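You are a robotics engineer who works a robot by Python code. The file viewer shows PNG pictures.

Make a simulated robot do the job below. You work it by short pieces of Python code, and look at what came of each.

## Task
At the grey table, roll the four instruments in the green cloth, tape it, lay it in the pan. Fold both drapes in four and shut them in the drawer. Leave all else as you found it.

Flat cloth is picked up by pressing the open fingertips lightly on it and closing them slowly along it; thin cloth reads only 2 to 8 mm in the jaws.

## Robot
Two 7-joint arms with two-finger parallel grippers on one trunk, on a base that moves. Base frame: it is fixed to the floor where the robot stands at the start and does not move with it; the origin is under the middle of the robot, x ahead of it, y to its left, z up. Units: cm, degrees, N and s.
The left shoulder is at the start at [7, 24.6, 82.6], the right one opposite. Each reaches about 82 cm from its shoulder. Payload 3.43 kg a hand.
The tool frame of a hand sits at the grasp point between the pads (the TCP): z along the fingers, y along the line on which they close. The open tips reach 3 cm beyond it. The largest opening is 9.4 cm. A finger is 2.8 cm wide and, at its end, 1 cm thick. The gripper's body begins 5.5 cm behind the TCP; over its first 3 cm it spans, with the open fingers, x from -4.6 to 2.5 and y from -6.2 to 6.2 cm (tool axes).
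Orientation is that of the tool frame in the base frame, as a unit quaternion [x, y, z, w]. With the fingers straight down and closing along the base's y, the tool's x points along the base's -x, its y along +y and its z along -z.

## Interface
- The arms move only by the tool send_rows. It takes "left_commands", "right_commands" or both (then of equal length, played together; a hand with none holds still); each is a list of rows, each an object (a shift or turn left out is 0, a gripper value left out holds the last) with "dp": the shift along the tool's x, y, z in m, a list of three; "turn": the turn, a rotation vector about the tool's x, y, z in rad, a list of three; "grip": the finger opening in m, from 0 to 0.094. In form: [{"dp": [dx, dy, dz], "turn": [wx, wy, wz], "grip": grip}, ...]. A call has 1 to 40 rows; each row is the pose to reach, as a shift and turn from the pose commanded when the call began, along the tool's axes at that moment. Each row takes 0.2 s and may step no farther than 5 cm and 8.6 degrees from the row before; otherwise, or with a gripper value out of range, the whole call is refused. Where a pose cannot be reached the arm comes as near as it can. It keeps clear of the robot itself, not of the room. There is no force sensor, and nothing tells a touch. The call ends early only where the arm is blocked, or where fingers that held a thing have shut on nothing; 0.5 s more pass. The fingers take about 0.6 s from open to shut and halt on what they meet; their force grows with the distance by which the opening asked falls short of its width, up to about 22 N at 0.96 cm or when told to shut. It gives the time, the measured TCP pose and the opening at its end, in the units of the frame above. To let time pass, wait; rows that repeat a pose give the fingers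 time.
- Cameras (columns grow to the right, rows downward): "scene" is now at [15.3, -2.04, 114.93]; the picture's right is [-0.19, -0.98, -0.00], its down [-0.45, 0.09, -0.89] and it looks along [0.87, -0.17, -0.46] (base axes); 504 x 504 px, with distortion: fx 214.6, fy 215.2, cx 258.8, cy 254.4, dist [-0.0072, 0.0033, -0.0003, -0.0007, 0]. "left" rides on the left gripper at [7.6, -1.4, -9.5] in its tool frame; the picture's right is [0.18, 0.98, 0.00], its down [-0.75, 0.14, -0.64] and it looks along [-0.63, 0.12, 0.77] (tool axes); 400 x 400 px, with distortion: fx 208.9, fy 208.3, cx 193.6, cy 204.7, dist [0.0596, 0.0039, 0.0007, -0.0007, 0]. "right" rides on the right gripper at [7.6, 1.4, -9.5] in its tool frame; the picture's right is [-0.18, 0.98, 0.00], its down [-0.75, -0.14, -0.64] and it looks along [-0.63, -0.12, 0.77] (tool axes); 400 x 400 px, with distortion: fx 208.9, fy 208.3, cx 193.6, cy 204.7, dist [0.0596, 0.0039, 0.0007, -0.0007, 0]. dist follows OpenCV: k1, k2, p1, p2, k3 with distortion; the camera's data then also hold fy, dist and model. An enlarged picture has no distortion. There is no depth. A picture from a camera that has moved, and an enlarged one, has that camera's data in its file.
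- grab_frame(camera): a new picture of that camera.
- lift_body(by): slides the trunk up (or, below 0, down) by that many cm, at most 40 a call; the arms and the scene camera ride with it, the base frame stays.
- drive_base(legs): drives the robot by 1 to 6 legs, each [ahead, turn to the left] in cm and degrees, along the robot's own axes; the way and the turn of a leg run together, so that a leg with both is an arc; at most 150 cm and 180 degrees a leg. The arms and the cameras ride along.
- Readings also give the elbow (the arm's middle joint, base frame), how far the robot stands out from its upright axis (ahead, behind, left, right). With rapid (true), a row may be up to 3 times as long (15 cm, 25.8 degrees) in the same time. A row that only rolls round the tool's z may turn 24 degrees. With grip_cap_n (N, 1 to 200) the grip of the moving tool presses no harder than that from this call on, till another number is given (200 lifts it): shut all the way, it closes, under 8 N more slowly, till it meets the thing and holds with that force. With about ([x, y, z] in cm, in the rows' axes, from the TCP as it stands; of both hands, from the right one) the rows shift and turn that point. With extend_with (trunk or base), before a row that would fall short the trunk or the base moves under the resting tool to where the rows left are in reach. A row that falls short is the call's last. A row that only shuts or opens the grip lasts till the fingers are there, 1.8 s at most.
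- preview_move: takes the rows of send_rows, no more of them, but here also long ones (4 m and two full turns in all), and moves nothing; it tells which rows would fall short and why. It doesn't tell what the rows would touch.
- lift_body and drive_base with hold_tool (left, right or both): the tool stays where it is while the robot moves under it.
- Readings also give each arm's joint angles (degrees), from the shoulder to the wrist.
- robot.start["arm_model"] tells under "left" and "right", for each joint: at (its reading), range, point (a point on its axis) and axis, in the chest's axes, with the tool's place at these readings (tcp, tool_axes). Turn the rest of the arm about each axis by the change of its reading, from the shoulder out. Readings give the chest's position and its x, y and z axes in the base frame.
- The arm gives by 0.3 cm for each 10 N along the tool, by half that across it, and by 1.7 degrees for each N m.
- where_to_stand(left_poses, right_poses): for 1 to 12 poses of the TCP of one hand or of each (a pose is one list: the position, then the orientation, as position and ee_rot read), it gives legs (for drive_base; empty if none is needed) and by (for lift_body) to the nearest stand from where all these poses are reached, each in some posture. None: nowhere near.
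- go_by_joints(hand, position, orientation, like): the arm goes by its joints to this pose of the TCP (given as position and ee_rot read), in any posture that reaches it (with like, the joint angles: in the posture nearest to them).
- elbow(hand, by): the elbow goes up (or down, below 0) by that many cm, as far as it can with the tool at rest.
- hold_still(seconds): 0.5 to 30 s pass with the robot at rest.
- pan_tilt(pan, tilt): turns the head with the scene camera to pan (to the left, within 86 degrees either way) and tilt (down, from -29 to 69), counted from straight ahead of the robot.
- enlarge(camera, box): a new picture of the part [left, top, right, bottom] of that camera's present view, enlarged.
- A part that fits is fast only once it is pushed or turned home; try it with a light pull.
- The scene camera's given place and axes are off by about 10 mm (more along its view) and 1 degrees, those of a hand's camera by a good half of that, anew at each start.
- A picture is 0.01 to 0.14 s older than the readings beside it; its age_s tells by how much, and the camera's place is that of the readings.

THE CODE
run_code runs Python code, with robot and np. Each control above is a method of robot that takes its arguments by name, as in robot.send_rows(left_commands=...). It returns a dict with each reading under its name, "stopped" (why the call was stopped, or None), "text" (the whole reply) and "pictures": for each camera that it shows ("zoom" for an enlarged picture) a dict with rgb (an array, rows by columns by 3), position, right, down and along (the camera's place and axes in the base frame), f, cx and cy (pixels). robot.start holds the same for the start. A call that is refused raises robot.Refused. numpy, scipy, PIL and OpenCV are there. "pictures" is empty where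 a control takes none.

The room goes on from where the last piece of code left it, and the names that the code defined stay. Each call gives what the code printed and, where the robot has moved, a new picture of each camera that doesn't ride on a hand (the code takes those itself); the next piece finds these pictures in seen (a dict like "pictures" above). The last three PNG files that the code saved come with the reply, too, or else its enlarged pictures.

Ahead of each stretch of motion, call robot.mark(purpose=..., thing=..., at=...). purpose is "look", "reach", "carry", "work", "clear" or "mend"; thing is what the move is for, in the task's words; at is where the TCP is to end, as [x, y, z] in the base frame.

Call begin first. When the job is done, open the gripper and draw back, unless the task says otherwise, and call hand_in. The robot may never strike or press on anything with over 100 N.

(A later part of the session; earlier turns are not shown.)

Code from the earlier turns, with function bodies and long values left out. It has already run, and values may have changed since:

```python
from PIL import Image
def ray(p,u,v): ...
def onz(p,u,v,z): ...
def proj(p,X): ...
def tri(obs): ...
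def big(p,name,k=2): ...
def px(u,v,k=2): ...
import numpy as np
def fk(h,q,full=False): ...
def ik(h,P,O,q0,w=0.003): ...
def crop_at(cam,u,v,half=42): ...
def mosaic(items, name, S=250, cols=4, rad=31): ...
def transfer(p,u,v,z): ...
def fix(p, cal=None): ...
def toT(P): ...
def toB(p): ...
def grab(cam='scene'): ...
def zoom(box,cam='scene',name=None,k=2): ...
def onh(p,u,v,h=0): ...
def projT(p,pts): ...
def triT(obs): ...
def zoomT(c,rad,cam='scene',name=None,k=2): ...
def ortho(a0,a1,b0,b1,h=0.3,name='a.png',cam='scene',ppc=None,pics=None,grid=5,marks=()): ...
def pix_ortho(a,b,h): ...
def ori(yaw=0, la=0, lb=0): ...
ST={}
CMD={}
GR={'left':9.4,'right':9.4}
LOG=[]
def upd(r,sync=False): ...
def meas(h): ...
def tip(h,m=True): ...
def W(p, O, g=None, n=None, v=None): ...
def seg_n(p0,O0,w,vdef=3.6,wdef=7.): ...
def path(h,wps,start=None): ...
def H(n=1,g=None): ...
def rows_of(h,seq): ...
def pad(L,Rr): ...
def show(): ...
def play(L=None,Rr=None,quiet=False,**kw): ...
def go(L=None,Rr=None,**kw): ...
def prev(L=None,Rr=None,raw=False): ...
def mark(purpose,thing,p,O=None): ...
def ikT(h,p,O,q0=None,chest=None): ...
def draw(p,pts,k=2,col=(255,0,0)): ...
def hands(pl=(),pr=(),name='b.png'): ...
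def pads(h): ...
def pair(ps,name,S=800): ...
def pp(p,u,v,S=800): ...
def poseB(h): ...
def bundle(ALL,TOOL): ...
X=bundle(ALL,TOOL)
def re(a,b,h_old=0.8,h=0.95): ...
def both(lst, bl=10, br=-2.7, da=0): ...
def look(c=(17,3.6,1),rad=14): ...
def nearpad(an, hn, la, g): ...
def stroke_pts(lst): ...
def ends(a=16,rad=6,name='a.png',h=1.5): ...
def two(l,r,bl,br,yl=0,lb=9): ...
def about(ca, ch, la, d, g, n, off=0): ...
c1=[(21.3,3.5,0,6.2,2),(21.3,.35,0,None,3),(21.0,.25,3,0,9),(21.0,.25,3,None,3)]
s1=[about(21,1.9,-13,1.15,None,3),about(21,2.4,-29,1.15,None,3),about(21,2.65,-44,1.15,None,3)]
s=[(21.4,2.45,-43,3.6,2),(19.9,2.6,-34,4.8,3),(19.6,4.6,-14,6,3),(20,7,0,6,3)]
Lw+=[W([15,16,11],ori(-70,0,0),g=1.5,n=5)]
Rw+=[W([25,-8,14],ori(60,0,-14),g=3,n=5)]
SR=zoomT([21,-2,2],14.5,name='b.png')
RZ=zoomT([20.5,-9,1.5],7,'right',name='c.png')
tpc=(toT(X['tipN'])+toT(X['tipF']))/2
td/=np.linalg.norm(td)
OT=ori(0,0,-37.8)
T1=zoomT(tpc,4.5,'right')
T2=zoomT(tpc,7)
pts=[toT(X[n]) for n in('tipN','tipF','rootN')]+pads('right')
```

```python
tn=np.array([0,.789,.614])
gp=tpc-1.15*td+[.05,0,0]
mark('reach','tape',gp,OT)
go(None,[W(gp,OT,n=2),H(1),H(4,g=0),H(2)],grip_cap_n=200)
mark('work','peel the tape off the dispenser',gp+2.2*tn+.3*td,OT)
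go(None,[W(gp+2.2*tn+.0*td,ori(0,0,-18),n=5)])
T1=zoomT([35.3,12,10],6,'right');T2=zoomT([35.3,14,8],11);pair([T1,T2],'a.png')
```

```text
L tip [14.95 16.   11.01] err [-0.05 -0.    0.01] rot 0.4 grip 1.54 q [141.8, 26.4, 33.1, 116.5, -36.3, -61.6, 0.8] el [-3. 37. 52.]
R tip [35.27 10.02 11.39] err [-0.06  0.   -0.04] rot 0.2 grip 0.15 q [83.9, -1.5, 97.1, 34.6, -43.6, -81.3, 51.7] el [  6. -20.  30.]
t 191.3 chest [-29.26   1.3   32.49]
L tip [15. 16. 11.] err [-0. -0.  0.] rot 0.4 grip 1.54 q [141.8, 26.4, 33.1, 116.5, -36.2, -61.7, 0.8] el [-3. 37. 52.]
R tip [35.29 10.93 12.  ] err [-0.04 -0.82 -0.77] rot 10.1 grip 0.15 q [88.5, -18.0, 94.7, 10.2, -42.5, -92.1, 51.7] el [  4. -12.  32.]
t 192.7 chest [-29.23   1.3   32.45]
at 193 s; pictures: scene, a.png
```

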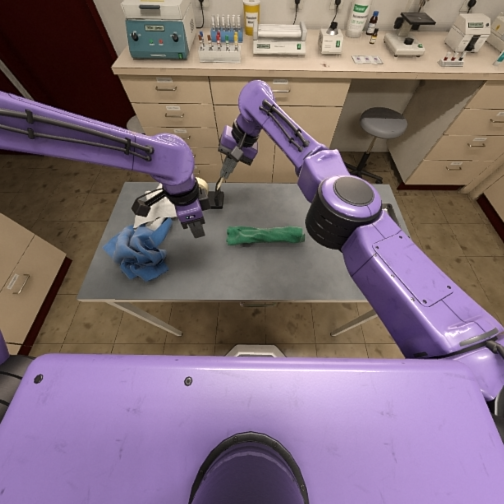

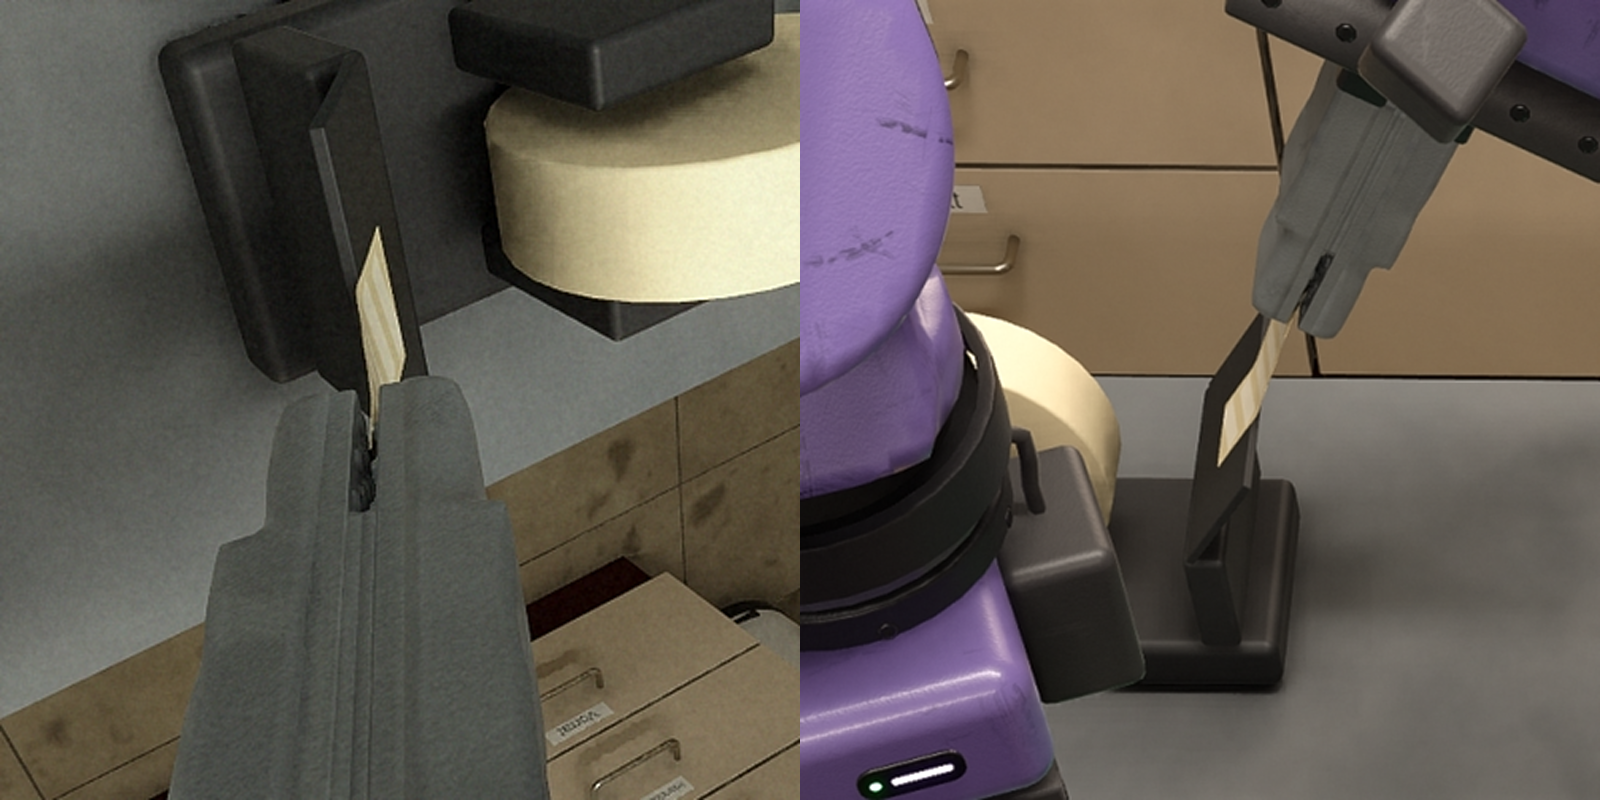

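```python
print(LOG[-1]);r=robot.grab_frame(camera='scene');print([k for k in ST])
upd({},True)
prev(None,[W([35.3,12.3,13.2],ori(0,-8,-34),n=3),W([35.2,13.2,15.5],ori(0,-12,-36),n=3),W([33,10,19],ori(0,-12,-36),n=3)]);
```

```text
clock: 192.7
left_position: [78.59, 1.58, 99.1]
left_ee_rot: [0.657, 0.754, 0.003, 0.001]
left_gripper_width: 1.54
left_joint angles: [141.8, 26.4, 33.1, 116.5, -36.2, -61.7, 0.8]
left_elbow: [65.0, 25.9, 137.0]
right_position: [97.11, -8.97, 99.75]
right_ee_rot: [0.103, 0.965, 0.242, 0.025]
right_gripper_width: 0.15
right_joint angles: [88.5, -18.0, 94.7, 10.2, -42.5, -92.1, 51.7]
right_elbow: [62.1, -23.7, 117.1]
right hand out of reach, approached as far as the arm can: row 3 (row 3: the arm is stretched; short by 0.4 cm and 2.0 degrees)
right joints allow a turn about the tool's z of: [120.0, -220.0]
trunk travel left (down, up): [-75.6, 8.4]
robot x, y, heading: [32.25, -3.32, -13.1]
stands out: [71.0, 27.0, 43.0, 32.0]
chest position: [32.29, -3.59, 117.55]
chest axes: [[0.9749, -0.2226, -0.0007], [0.2226, 0.9749, -0.0002], [0.0007, 0.0001, 1.0]]
head pan, tilt: [-0.1, 61.9]
['stopped', 'clock', 'left_position', 'left_ee_rot', 'left_gripper_width', 'left_joint angles', 'left_elbow', 'right_position', 'right_ee_rot', 'right_gripper_width', 'right_joint angles', 'right_elbow', 'trunk travel left (down, up)', 'robot x, y, heading', 'stands out', 'chest position', 'chest axes', 'head pan, tilt', "left joints allow a turn about the tool's z of", "right joints allow a turn about the tool's z of", 'stopped in row 18 (left hand)', 'stopped in row 9 (left hand)', 'stopped in row 5 (left hand)', 'right hand out of reach, approached as far as the arm can']
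9 rows: every row is in reach
at 193 s; pictures: scene
```

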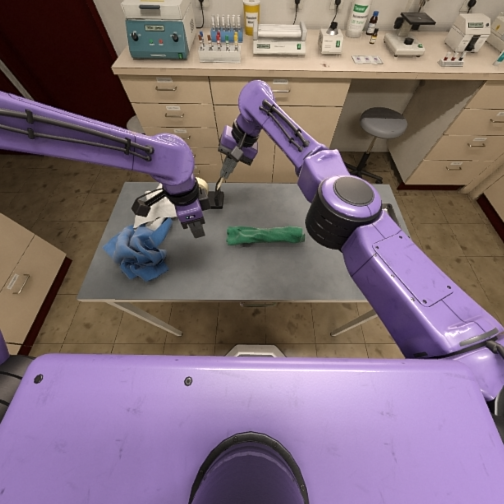

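```python
KNOWN=('clock','left_','right_','trunk','robot x','stands','chest','head','left joints allow','right joints allow')
def play(L=None,Rr=None,quiet=False,check=True,**kw):
    L,Rr=pad(L,Rr);n=len(L or Rr);m=int(np.ceil(n/np.ceil(n/40)))
    if check:
        idx=np.unique(np.linspace(0,n-1,min(n,40)).round().astype(int))
        t=robot.preview_move(**{h+'_commands':rows_of(h,[s[i] for i in idx]) for h,s in(('left',L),('right',Rr)) if s})['text']
        if t.count('every row is in reach')<1 or 'short' in t: print('PREVIEW',n,t);raise RuntimeError('preview')
    for i in range(0,n,m):
        a={h+'_commands':rows_of(h,s[i:i+m]) for h,s in(('left',L),('right',Rr)) if s}
        r=robot.send_rows(**a,**kw);upd(r);LOG.append(r['text'])
        for h,s in(('left',L),('right',Rr)):
            if s:
                p,O,g=s[i:i+m][-1];CMD[h]=(p-3*O[:,2],O);GR[h]=g
        extra=[l for l in r['text'].splitlines() if not l.startswith(KNOWN)]
        if extra: print('NOTE',extra)
        if r['stopped'] or any('reach' in l or 'short' in l for l in extra):
            upd(r,True);show();raise RuntimeError('stopped')
    if not quiet: show()
    return r
mark('work','peel the tape off the dispenser',[35.3,13.2,15],ori(0,-8,-37))
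go(None,[W([35.3,12.4,13.1],ori(0,-5,-36),n=4),W([35.3,13.3,15],ori(0,-8,-37),n=4)])
T1=zoomT([35.3,13,11],7,'right');T2=zoomT([35.3,14,8],11);pair([T1,T2],'a.png')
```

```text
L tip [14.94 15.99 11.01] err [-0.06 -0.01  0.01] rot 0.0 grip 1.54 q [141.9, 26.4, 33.1, 116.5, -36.1, -61.7, 0.8] el [-3. 37. 52.]
R tip [35.21 13.23 15.14] err [-0.09 -0.07  0.14] rot 0.3 grip 0.15 q [89.1, -0.7, 92.6, 43.2, -47.9, -72.7, 54.3] el [  6. -21.  32.]
t 194.8 chest [-29.29   1.29  32.39]
at 195 s; pictures: scene, a.png
```

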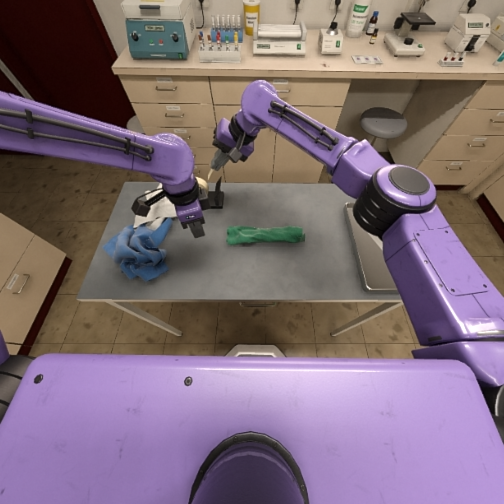

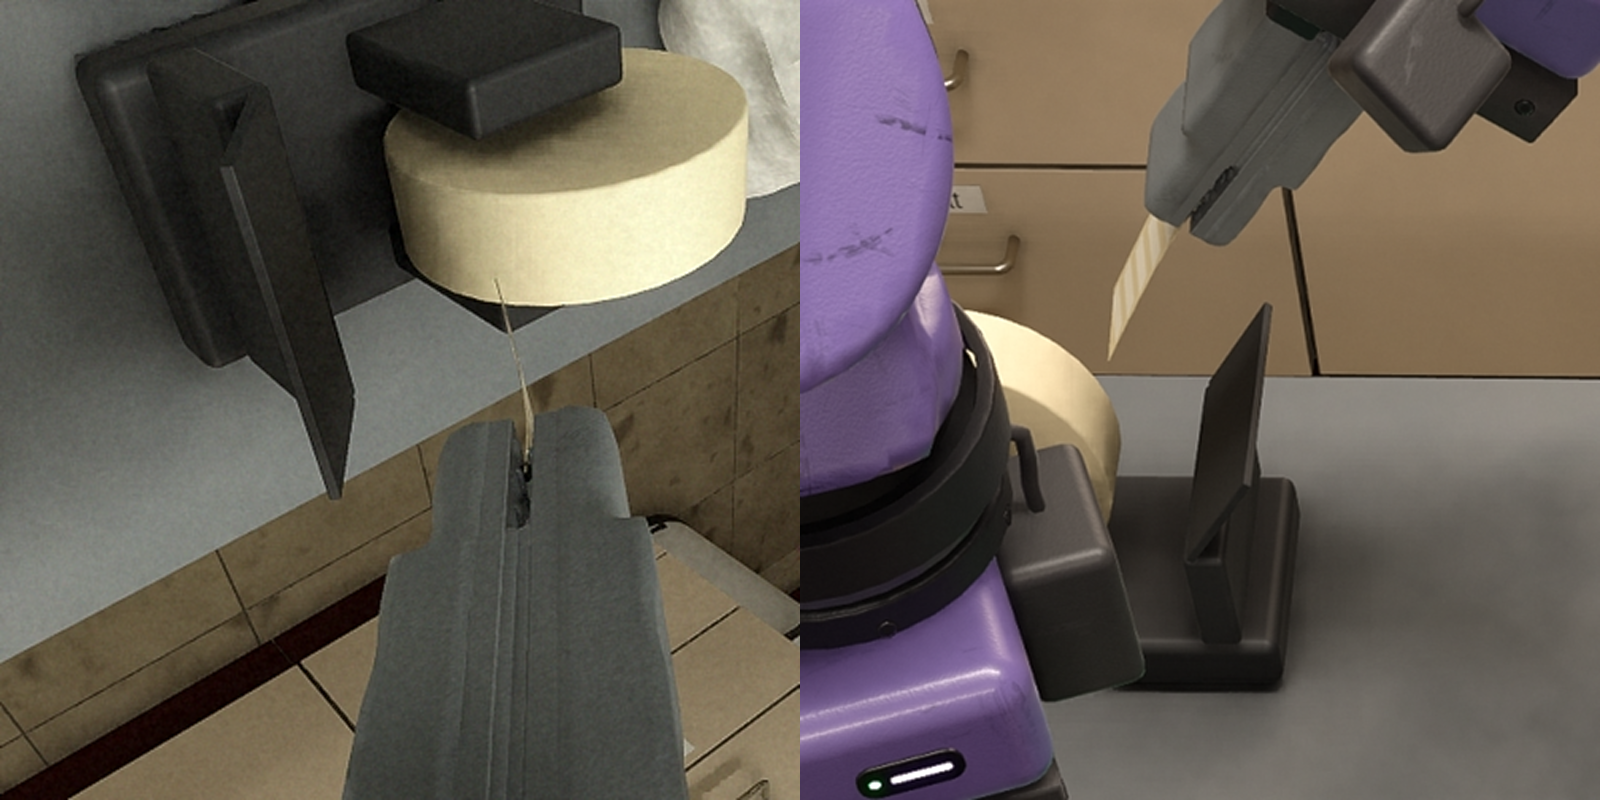

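```python
def curve_tri(pa,ca,pb,cb,ka=2,kb=2):
    cb=np.array(cb,float);t=np.linspace(0,len(cb)-1,200);dense=np.stack([np.interp(t,range(len(cb)),cb[:,i]) for i in(0,1)],1)
    for uv in ca:
        best=min((triT([(pa,*px(*uv,ka)),(pb,*px(*w,kb))]) for w in dense),key=lambda z:z[1][0]);print(uv,best)
curve_tri(RZ,[(412,300),(440,385),(470,455),(500,530),(562,658)],SR,[(850,537),(787,519),(740,506),(700,503),(600,493),(520,478),(480,462),(430,452)])
Zs=zoomT([21,-5,2],5,name='a.png')
for v in range(300,760,50): print(v,onh(Zs,*px(504,v),2.2))
```

```text
(412, 300) (array([20.16, -9.48,  2.74]), [0.01, 0.01])
(440, 385) (array([20.6 , -8.09,  2.56]), [0.0, 0.0])
(470, 455) (array([20.9 , -6.7 ,  2.35]), [0.01, 0.01])
(500, 530) (array([21.3 , -5.02,  2.04]), [0.01, 0.01])
(562, 658) (array([21.87, -2.  ,  2.3 ]), [0.01, 0.01])
300 [24.19 -5.2   2.2 ]
350 [23.4  -5.17  2.2 ]
400 [22.63 -5.14  2.2 ]
450 [21.86 -5.11  2.2 ]
500 [21.1  -5.09  2.2 ]
550 [20.35 -5.06  2.2 ]
600 [19.61 -5.03  2.2 ]
650 [18.88 -5.01  2.2 ]
700 [18.15 -4.98  2.2 ]
750 [17.43 -4.95  2.2 ]
at 195 s; pictures: a.png
```

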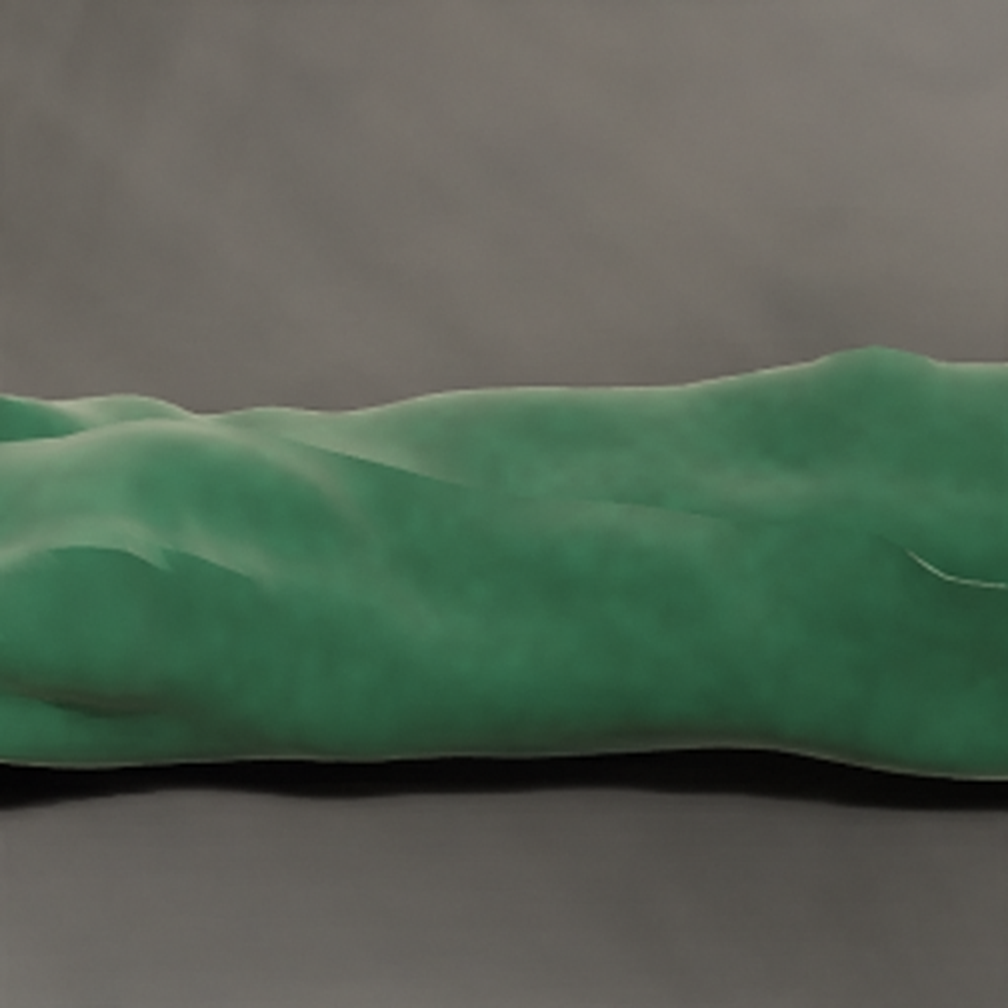

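```python
BT=-5.2
mark('carry','tape to the seam of the roll',[22,BT,7.2],ori(90,45))
go([H(4),W([13,3,9],ori(-90,-18,8),g=0,n=10)],[W([33,8,17],ori(15,-2,-28),n=3),W([23.5,BT+1,11.5],ori(80,36,-4),n=12),W([22,BT,7.2],ori(90,45),n=3)])
upd({},False)
T1=zoomT([20.5,BT,3.5],5.5,'right');T2=zoomT([20.5,BT,3.5],6.5);pair([T1,T2],'a.png');zoomT([20.5,BT,3.5],6,'left',name='b.png');
```

```text
PREVIEW 18 right hand would fall short: row 17, 18 (row 17: joint 6 at its end (1 is at the shoulder); short by 0.5 cm and 2.0 degrees; no clear posture reaches the last pose from here; it does with the base 10.0 cm ahead and 0.0 to the left; it does with the tool turned by [-6.0, -29.0, 0.0] degrees about the base axes; with extend_with the robot looks for a place from which the rows are in reach)
Traceback (most recent call last):
  File "code70", line 4, in <module>
    go([H(4),W([13,3,9],ori(-90,-18,8),g=0,n=10)],[W([33,8,17],ori(15,-2,-28),n=3),W([23.5,BT+1,11.5],ori(80,36,-4),n=12),W([22,BT,7.2],ori(90,45),n=3)])
    ~~^^^^^^^^^^^^^^^^^^^^^^^^^^^^^^^^^^^^^^^^^^^^^^^^^^^^^^^^^^^^^^^^^^^^^^^^^^^^^^^^^^^^^^^^^^^^^^^^^^^^^^^^^^^^^^^^^^^^^^^^^^^^^^^^^^^^^^^^^^^^^^^^^^^
  File "code68", line 8, in play
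    if t.count('every row is in reach')<1 or 'short' in t: print('PREVIEW',n,t);raise RuntimeError('preview')
                                                                                ^^^^^^^^^^^^^^^^^^^^^^^^^^^^^
RuntimeError: preview
at 195 s; pictures: scene
```

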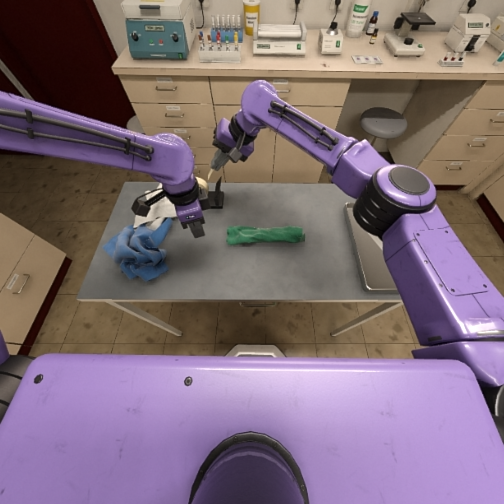

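```python
mark('carry','tape to the seam of the roll',[21.3,BT,7.6],ori(90,38))
go([H(4),W([12,3,8],ori(-90,-18,8),g=0,n=10)],[W([33,8,17],ori(15,-2,-28),n=3),W([23,BT+1,11.5],ori(80,31,-4),n=12),W([21.3,BT,7.6],ori(90,38),n=3)])
T1=zoomT([20.5,BT,3.5],5.5,'right');T2=zoomT([20.5,BT,3.5],6.5);pair([T1,T2],'a.png');zoomT([20.5,BT,3.5],6,'left',name='b.png');
```

```text
L tip [11.93  2.96  8.06] err [-0.07 -0.04  0.06] rot 0.2 grip 0.0 q [143.9, 4.6, 39.9, 126.1, -71.8, -31.4, 18.7] el [-3. 26. 55.]
R tip [21.27 -5.38  7.74] err [-0.03 -0.18  0.14] rot 0.3 grip 0.15 q [85.7, 2.7, 82.0, 39.6, -4.4, -146.8, 8.2] el [  6. -22.  30.]
t 199.2 chest [-29.29   1.25  32.48]
at 199 s; pictures: scene, a.png, b.png
```

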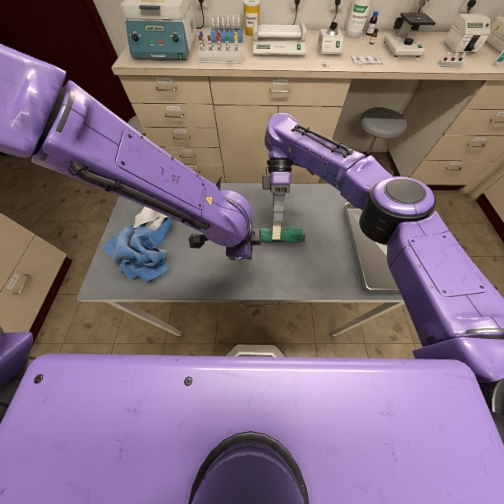

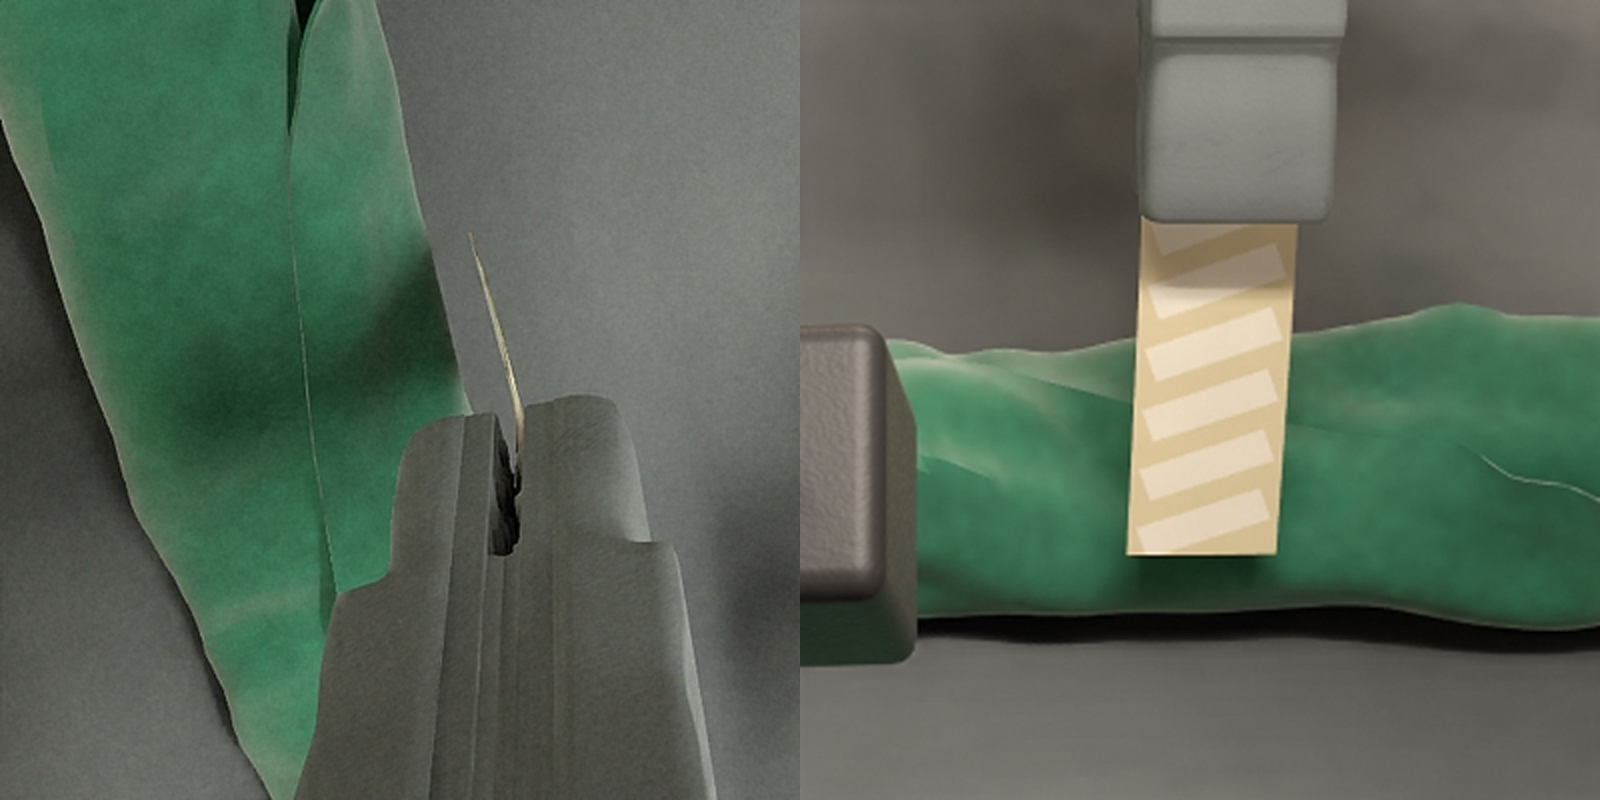

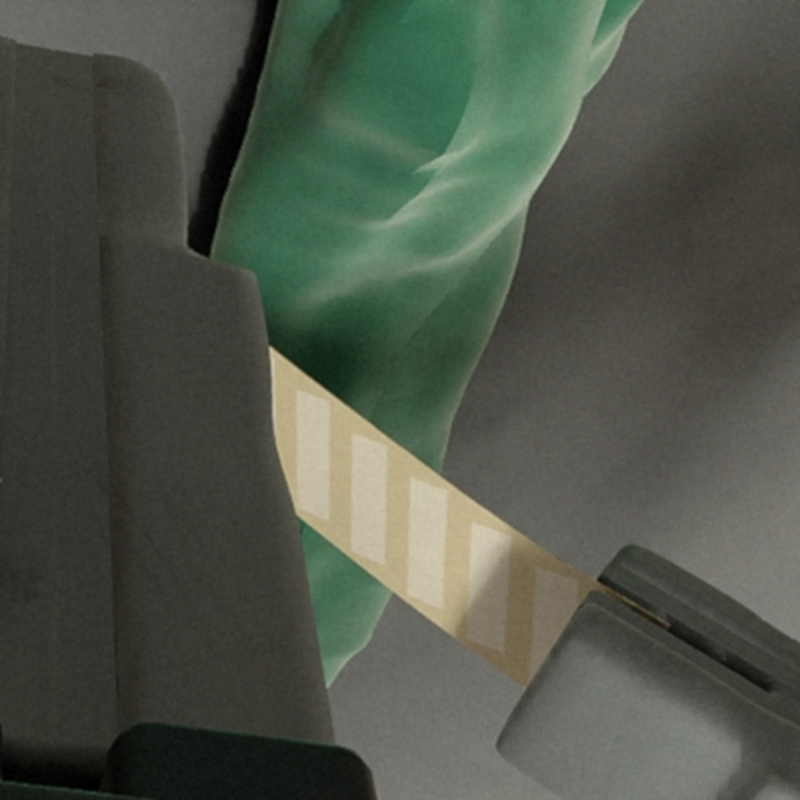

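```python
import inspect
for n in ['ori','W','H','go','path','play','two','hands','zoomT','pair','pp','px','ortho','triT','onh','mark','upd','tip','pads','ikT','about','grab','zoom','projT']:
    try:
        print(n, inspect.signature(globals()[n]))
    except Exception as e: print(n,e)
show()
pl=grab('left'); pr=grab('right')
hands(pl,pr,name='b.png')
z=zoomT((20,-4,3),12,'scene','z.png')
```

```text
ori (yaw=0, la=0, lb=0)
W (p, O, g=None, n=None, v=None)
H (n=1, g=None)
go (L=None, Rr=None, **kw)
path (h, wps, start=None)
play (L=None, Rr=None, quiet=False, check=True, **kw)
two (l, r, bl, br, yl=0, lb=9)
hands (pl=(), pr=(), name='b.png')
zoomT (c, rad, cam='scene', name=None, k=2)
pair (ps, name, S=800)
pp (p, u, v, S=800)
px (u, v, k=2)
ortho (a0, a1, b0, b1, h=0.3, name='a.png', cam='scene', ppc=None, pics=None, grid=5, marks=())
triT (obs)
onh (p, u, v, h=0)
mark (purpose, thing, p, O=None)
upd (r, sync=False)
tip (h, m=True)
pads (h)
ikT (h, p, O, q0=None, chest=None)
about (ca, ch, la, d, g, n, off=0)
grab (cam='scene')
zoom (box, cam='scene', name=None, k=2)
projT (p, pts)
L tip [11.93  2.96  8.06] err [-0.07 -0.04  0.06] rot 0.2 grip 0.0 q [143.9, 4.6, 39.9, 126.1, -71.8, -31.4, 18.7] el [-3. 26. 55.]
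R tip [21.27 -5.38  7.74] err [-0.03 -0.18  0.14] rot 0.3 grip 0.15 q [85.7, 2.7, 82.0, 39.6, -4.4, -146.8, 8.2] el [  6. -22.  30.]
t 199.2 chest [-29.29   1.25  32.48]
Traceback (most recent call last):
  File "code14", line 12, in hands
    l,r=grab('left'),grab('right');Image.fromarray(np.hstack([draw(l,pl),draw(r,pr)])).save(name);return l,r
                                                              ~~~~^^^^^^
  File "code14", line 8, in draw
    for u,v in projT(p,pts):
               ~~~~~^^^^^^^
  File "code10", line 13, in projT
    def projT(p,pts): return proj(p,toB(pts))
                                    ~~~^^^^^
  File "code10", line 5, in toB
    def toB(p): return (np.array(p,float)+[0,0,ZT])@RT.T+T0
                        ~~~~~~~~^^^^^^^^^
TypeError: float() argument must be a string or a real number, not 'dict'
at 199 s; pictures: none, as the robot has not moved
```

```python
pl,pr=hands(name='b.png')
z=zoomT((20,-4,3),12,'scene','z.png')
p=grab('scene'); Image.fromarray(p['rgb']).resize((1008,1008)).save('a.png')
```

```text
at 199 s; pictures: b.png, z.png, a.png
```

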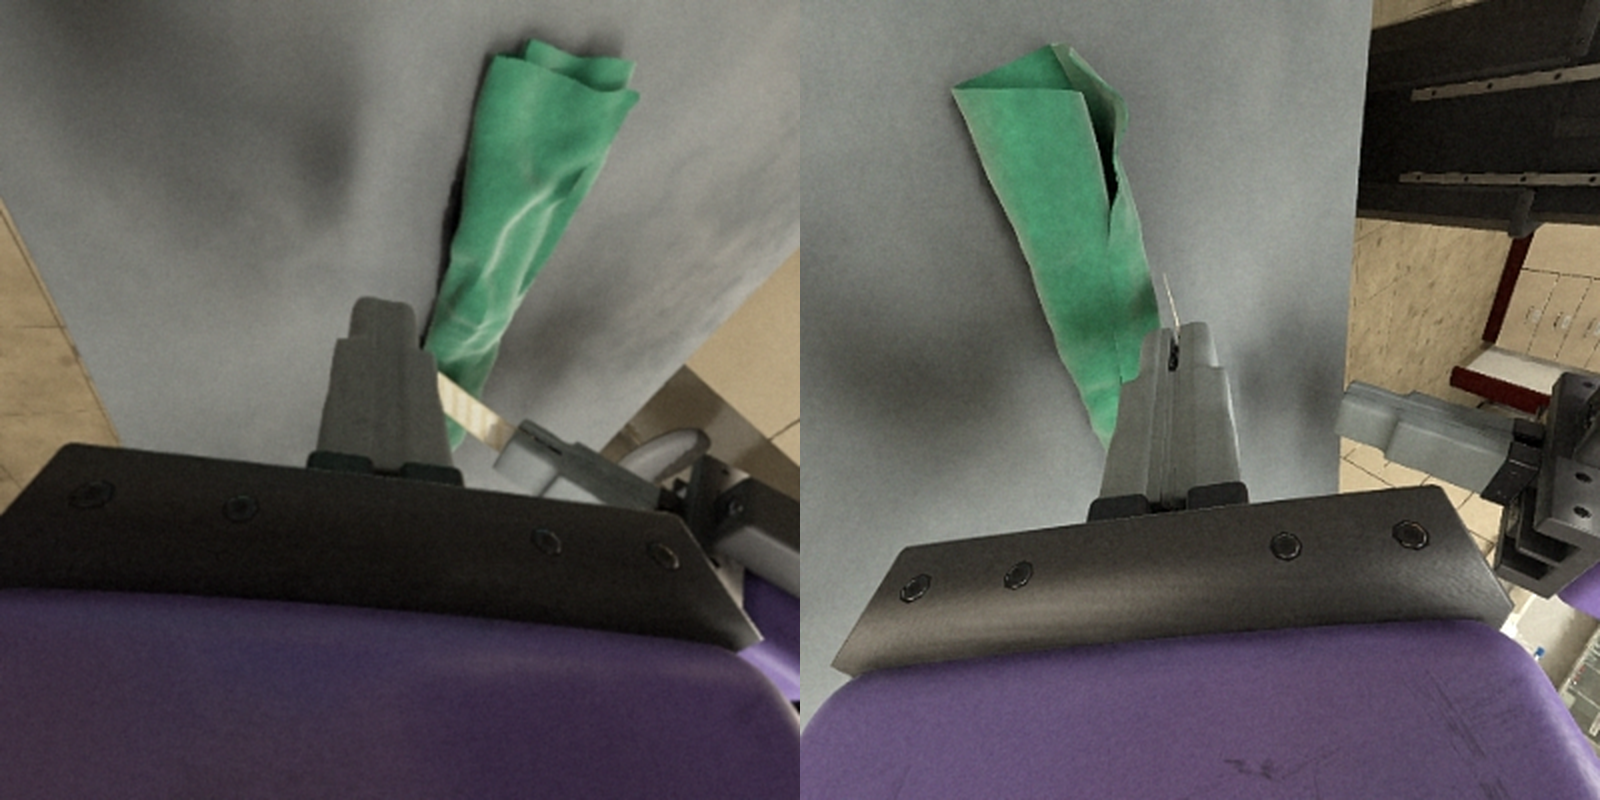

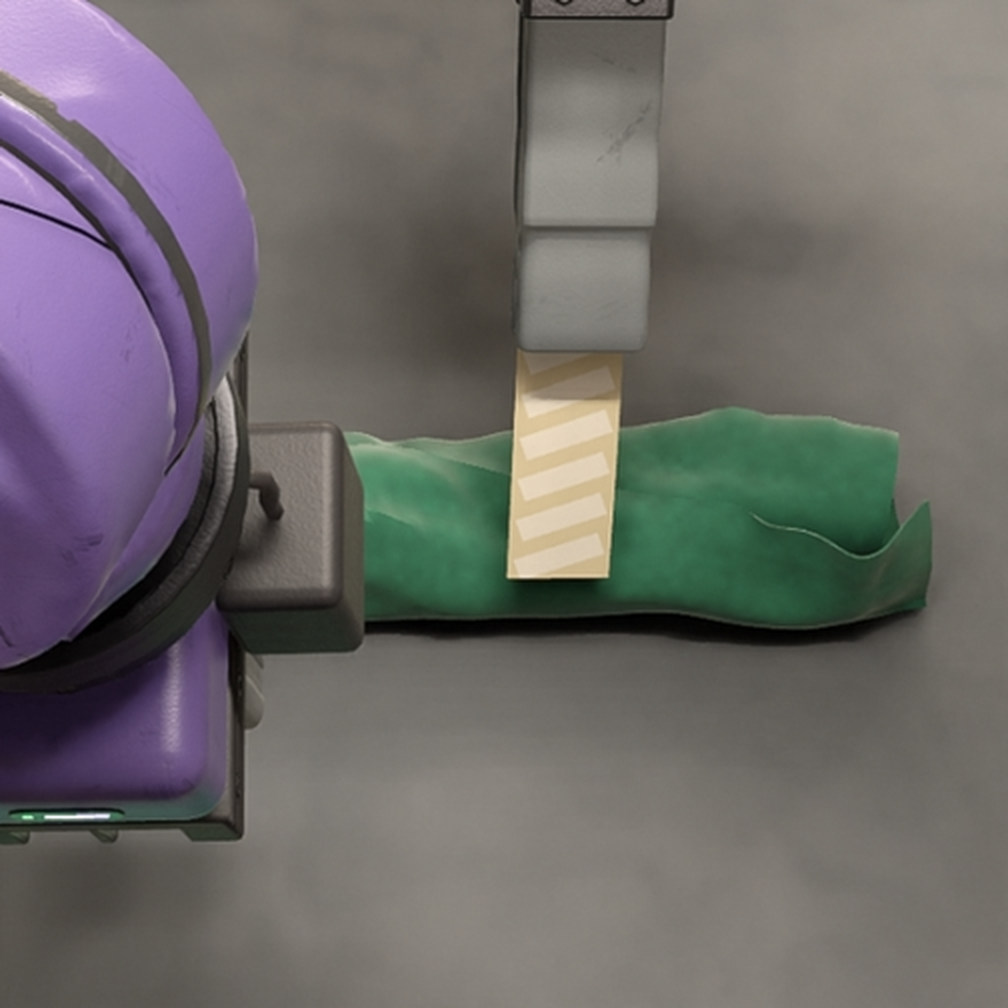

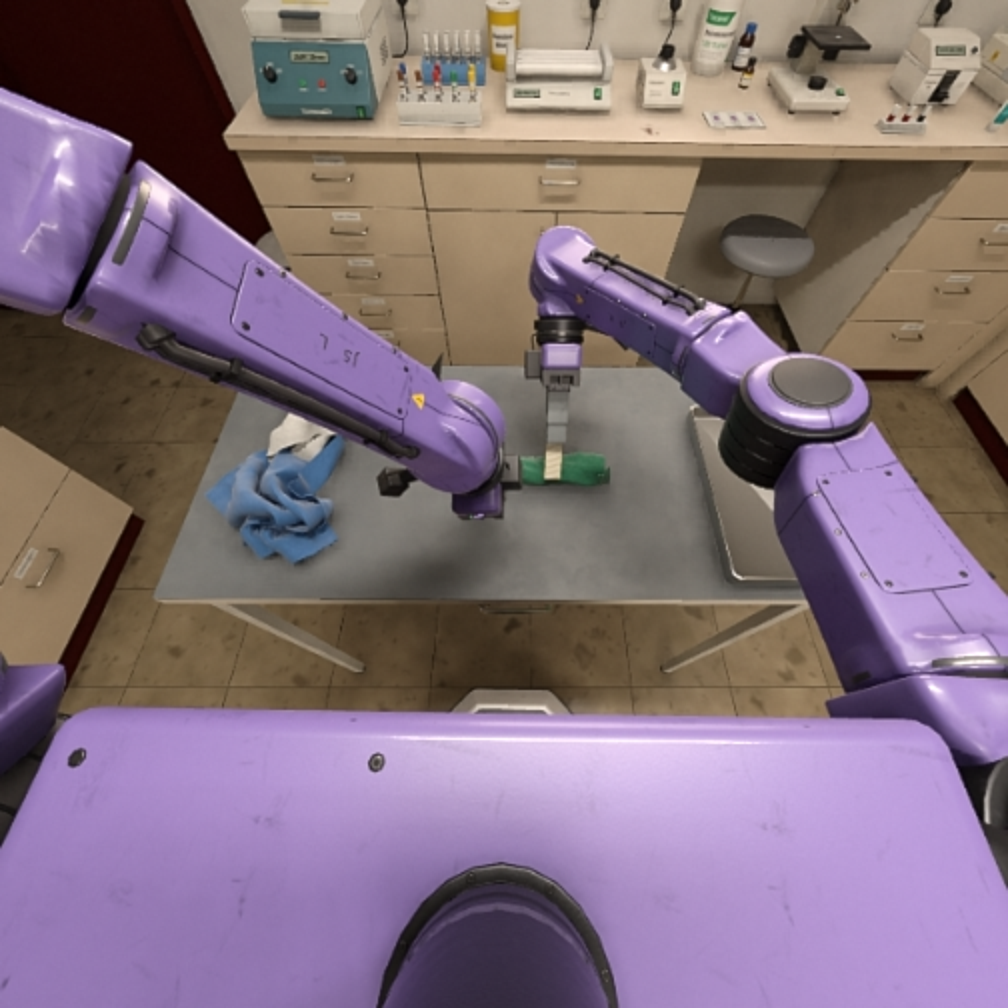

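```python
O=ori(90,38)
mark('work','tape on the roll',(23.0,-5.2,4.4),O)
go(None,[W((21.5,-5.2,6.6),O,n=3),W((22.3,-5.2,5.4),O,n=3),W((23.0,-5.2,4.4),O,n=3)])
pl,pr=hands(name='b.png')
z=zoomT((20,-4,3),8,'scene','z.png')
z2=zoomT((20,-5,3),6,'left','c.png')
```

```text
L tip [11.96  2.95  8.07] err [-0.04 -0.05  0.07] rot 0.2 grip 0.0 q [143.9, 4.7, 39.9, 126.1, -71.6, -31.4, 18.6] el [-3. 26. 54.]
R tip [22.84 -5.42  4.5 ] err [-0.16 -0.22  0.1 ] rot 0.3 grip 0.15 q [80.6, -14.2, 77.5, 6.6, -1.6, -155.0, -1.7] el [  4. -14.  27.]
t 201.6 chest [-29.28   1.23  32.43]
at 202 s; pictures: scene, b.png, z.png, c.png
```

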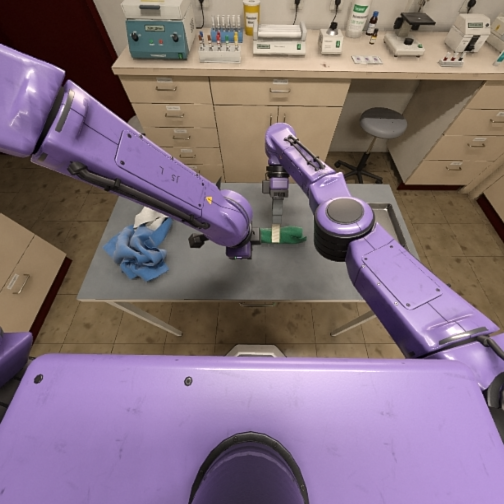

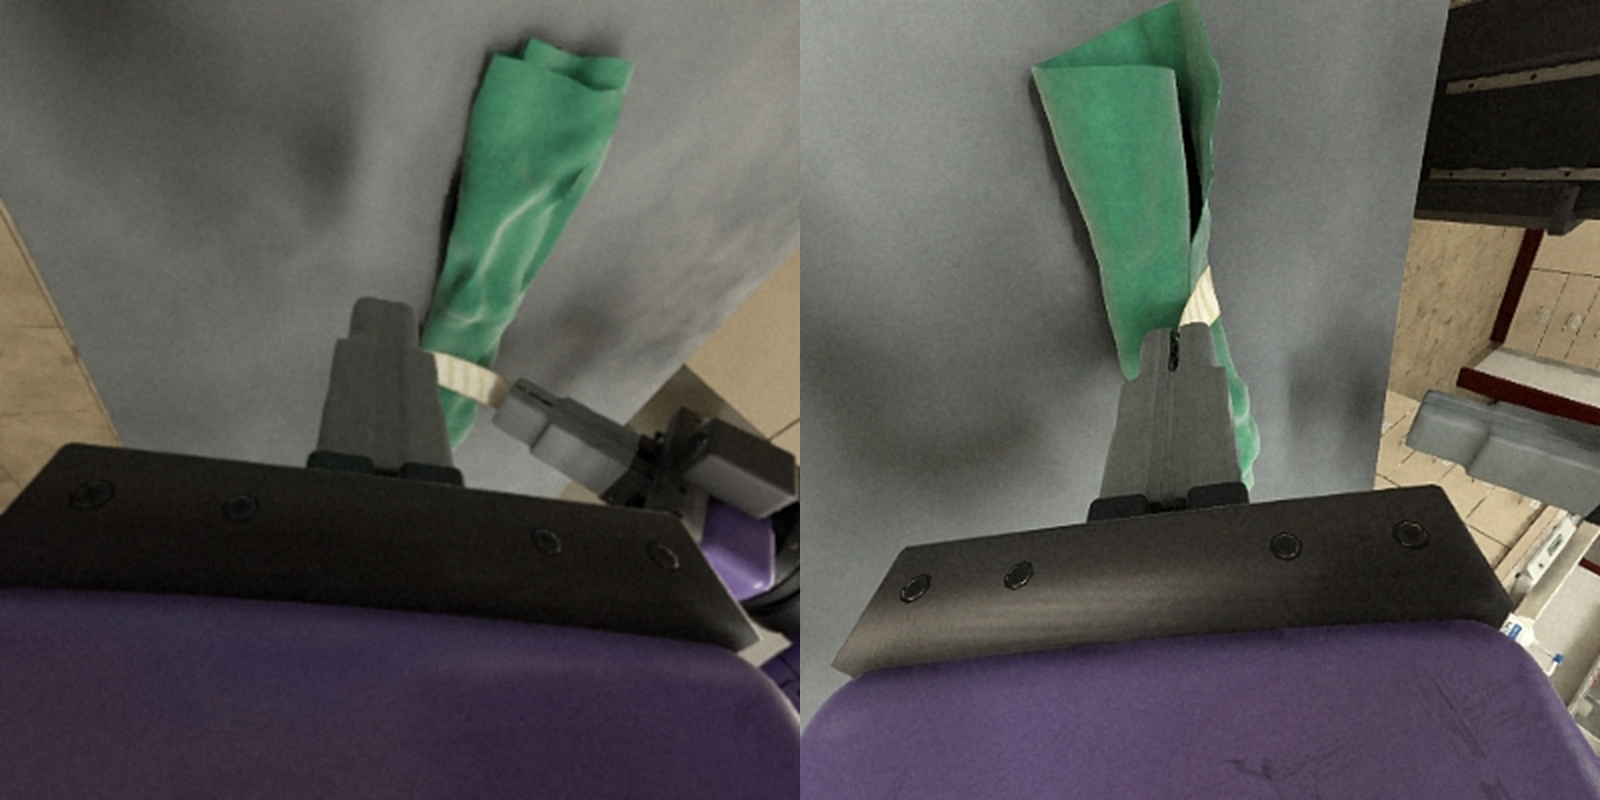

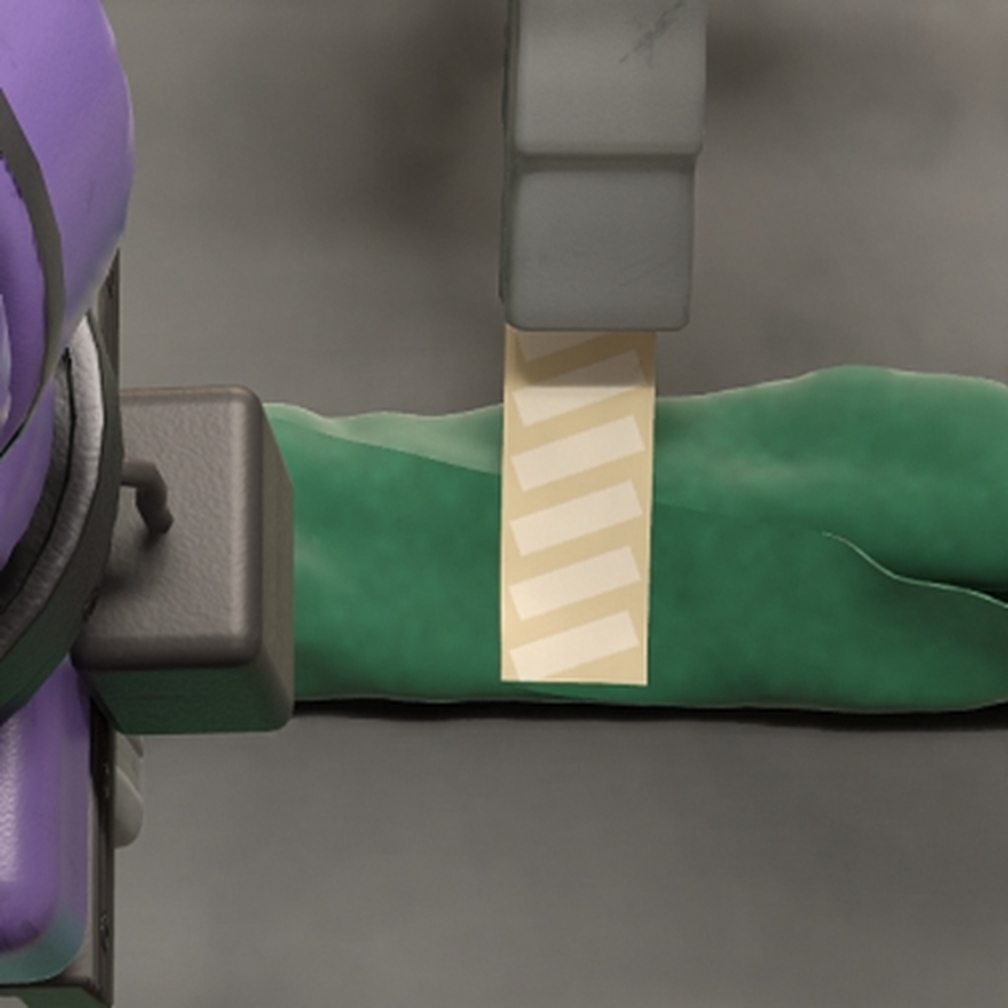

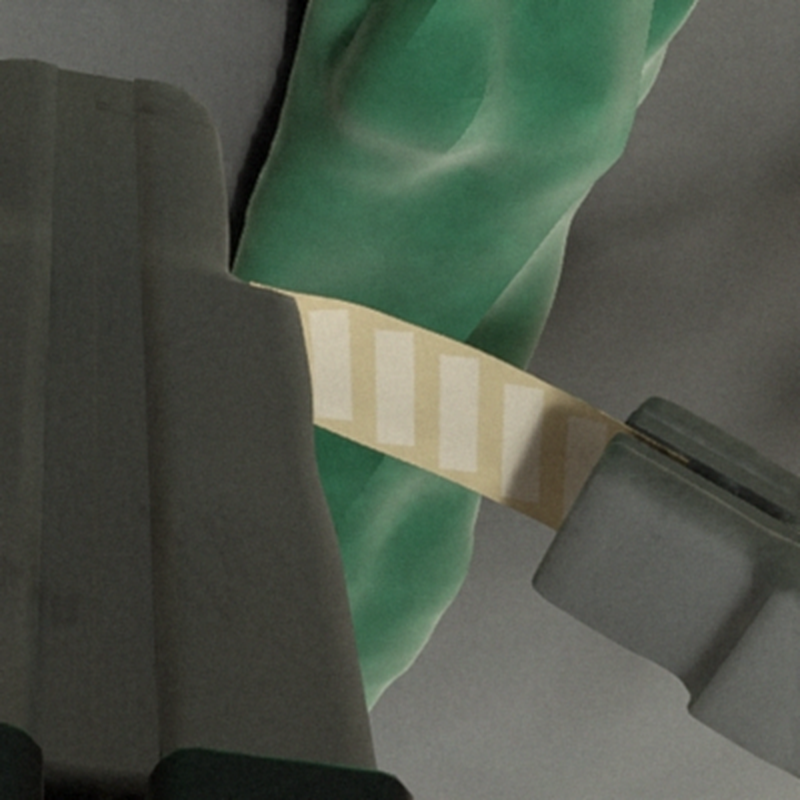

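```python
print(z['rgb'].shape, z2['rgb'].shape)
print(triT([(z,*px(500,680)),(z2,*px(250,283))]))
print('seam left of tape',triT([(z,*px(500,472)),(z2,*px(467,341))]))
print('seam right of tape',triT([(z,*px(655,502)),(z2,*px(385,455))]))
for u,v in [(500,680),(647,685),(500,472),(655,502),(500,405),(655,397),(505,330),(655,332)]:
    print((u,v),[np.round(onh(z,*px(u,v),h),2) for h in (1.5,2.0,2.5)])
print([ (j['range']) for j in robot.start['arm_model']['right']['joints']] if 'joints' in robot.start['arm_model']['right'] else robot.start['arm_model']['right'])
```

```text
(504, 504, 3) (400, 400, 3)
(array([17.8 , -4.02,  1.37]), [0.03, 0.03])
seam left of tape (array([20.78, -4.02,  2.89]), [0.05, 0.05])
seam right of tape (array([20.28, -6.49,  2.8 ]), [0.04, 0.04])
(500, 680) [array([17.77, -4.01,  1.5 ]), array([17.45, -3.97,  2.  ]), array([17.14, -3.93,  2.5 ])]
(647, 685) [array([17.69, -6.37,  1.5 ]), array([17.38, -6.3 ,  2.  ]), array([17.07, -6.24,  2.5 ])]
(500, 472) [array([21.8 , -4.13,  1.5 ]), array([21.45, -4.09,  2.  ]), array([21.1 , -4.05,  2.5 ])]
(655, 502) [array([21.23, -6.66,  1.5 ]), array([20.88, -6.6 ,  2.  ]), array([20.54, -6.53,  2.5 ])]
(500, 405) [array([23.15, -4.17,  1.5 ]), array([22.79, -4.13,  2.  ]), array([22.43, -4.09,  2.5 ])]
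(655, 397) [array([23.34, -6.76,  1.5 ]), array([22.98, -6.7 ,  2.  ]), array([22.62, -6.63,  2.5 ])]
(505, 330) [array([24.69, -4.3 ,  1.5 ]), array([24.32, -4.26,  2.  ]), array([23.95, -4.21,  2.5 ])]
(655, 332) [array([24.68, -6.83,  1.5 ]), array([24.3 , -6.76,  2.  ]), array([23.93, -6.69,  2.5 ])]
{'at': [151.9, 53.49, 68.38, 110.19, 3.16, -134.33, 105.76], 'range': [[-66.0, 170.0], [-23.0, 147.0], [-147.0, 147.0], [2.0, 144.0], [-164.0, 164.0], [-164.0, 164.0], [-172.0, 172.0]], 'point': [[6.99, -17.7, 0.01], [6.99, -24.62, 0.01], [9.42, -31.6, 4.57], [17.11, -46.25, 16.65], [24.35, -39.39, 21.55], [36.6, -21.28, 27.79], [36.61, -21.28, 22.29]], 'axis': [[0.0, -1.0, 0.0001], [0.8822, -0.0001, -0.4709], [0.2802, -0.8037, 0.525], [-0.6806, 0.2193, 0.699], [0.5386, 0.7966, 0.2745], [0.8341, 0.2357, -0.4986], [0.002, -0.0004, -1.0]], 'slides': [False, False, False, False, False, False, False], 'tcp': [36.63, -21.28, 8.79], 'tool_axes': [[-1.0, -0.0009, -0.0019], [-0.0009, 1.0, -0.0004], [0.002, -0.0004, -1.0]]}
at 202 s; pictures: none, as the robot has not moved
```

```python
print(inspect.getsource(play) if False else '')
for lb in (0,4,8):
  for la in (-20,-25):
    OL=ori(-90,la,lb)
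    try:
        l=path('left',[W((17.5,-3.5,5.5),OL,n=5),W((19.3,-5.2,3.2),OL,n=3),W((19.6,-5.2,1.6),OL,n=3)])
        r=path('right',[W((23.3,-5.1,3.3),ori(90,38),n=5),H(6)])
        print(la,lb,prev(l,r))
    except Exception as e: print(la,lb,'ERR',e)
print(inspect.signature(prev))
```

```text
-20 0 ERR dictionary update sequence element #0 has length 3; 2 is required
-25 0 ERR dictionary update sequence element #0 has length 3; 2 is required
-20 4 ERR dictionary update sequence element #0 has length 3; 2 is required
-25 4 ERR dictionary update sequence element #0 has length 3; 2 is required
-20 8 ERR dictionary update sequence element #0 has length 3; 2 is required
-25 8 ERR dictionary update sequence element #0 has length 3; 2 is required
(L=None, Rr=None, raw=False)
at 202 s; pictures: none, as the robot has not moved
```

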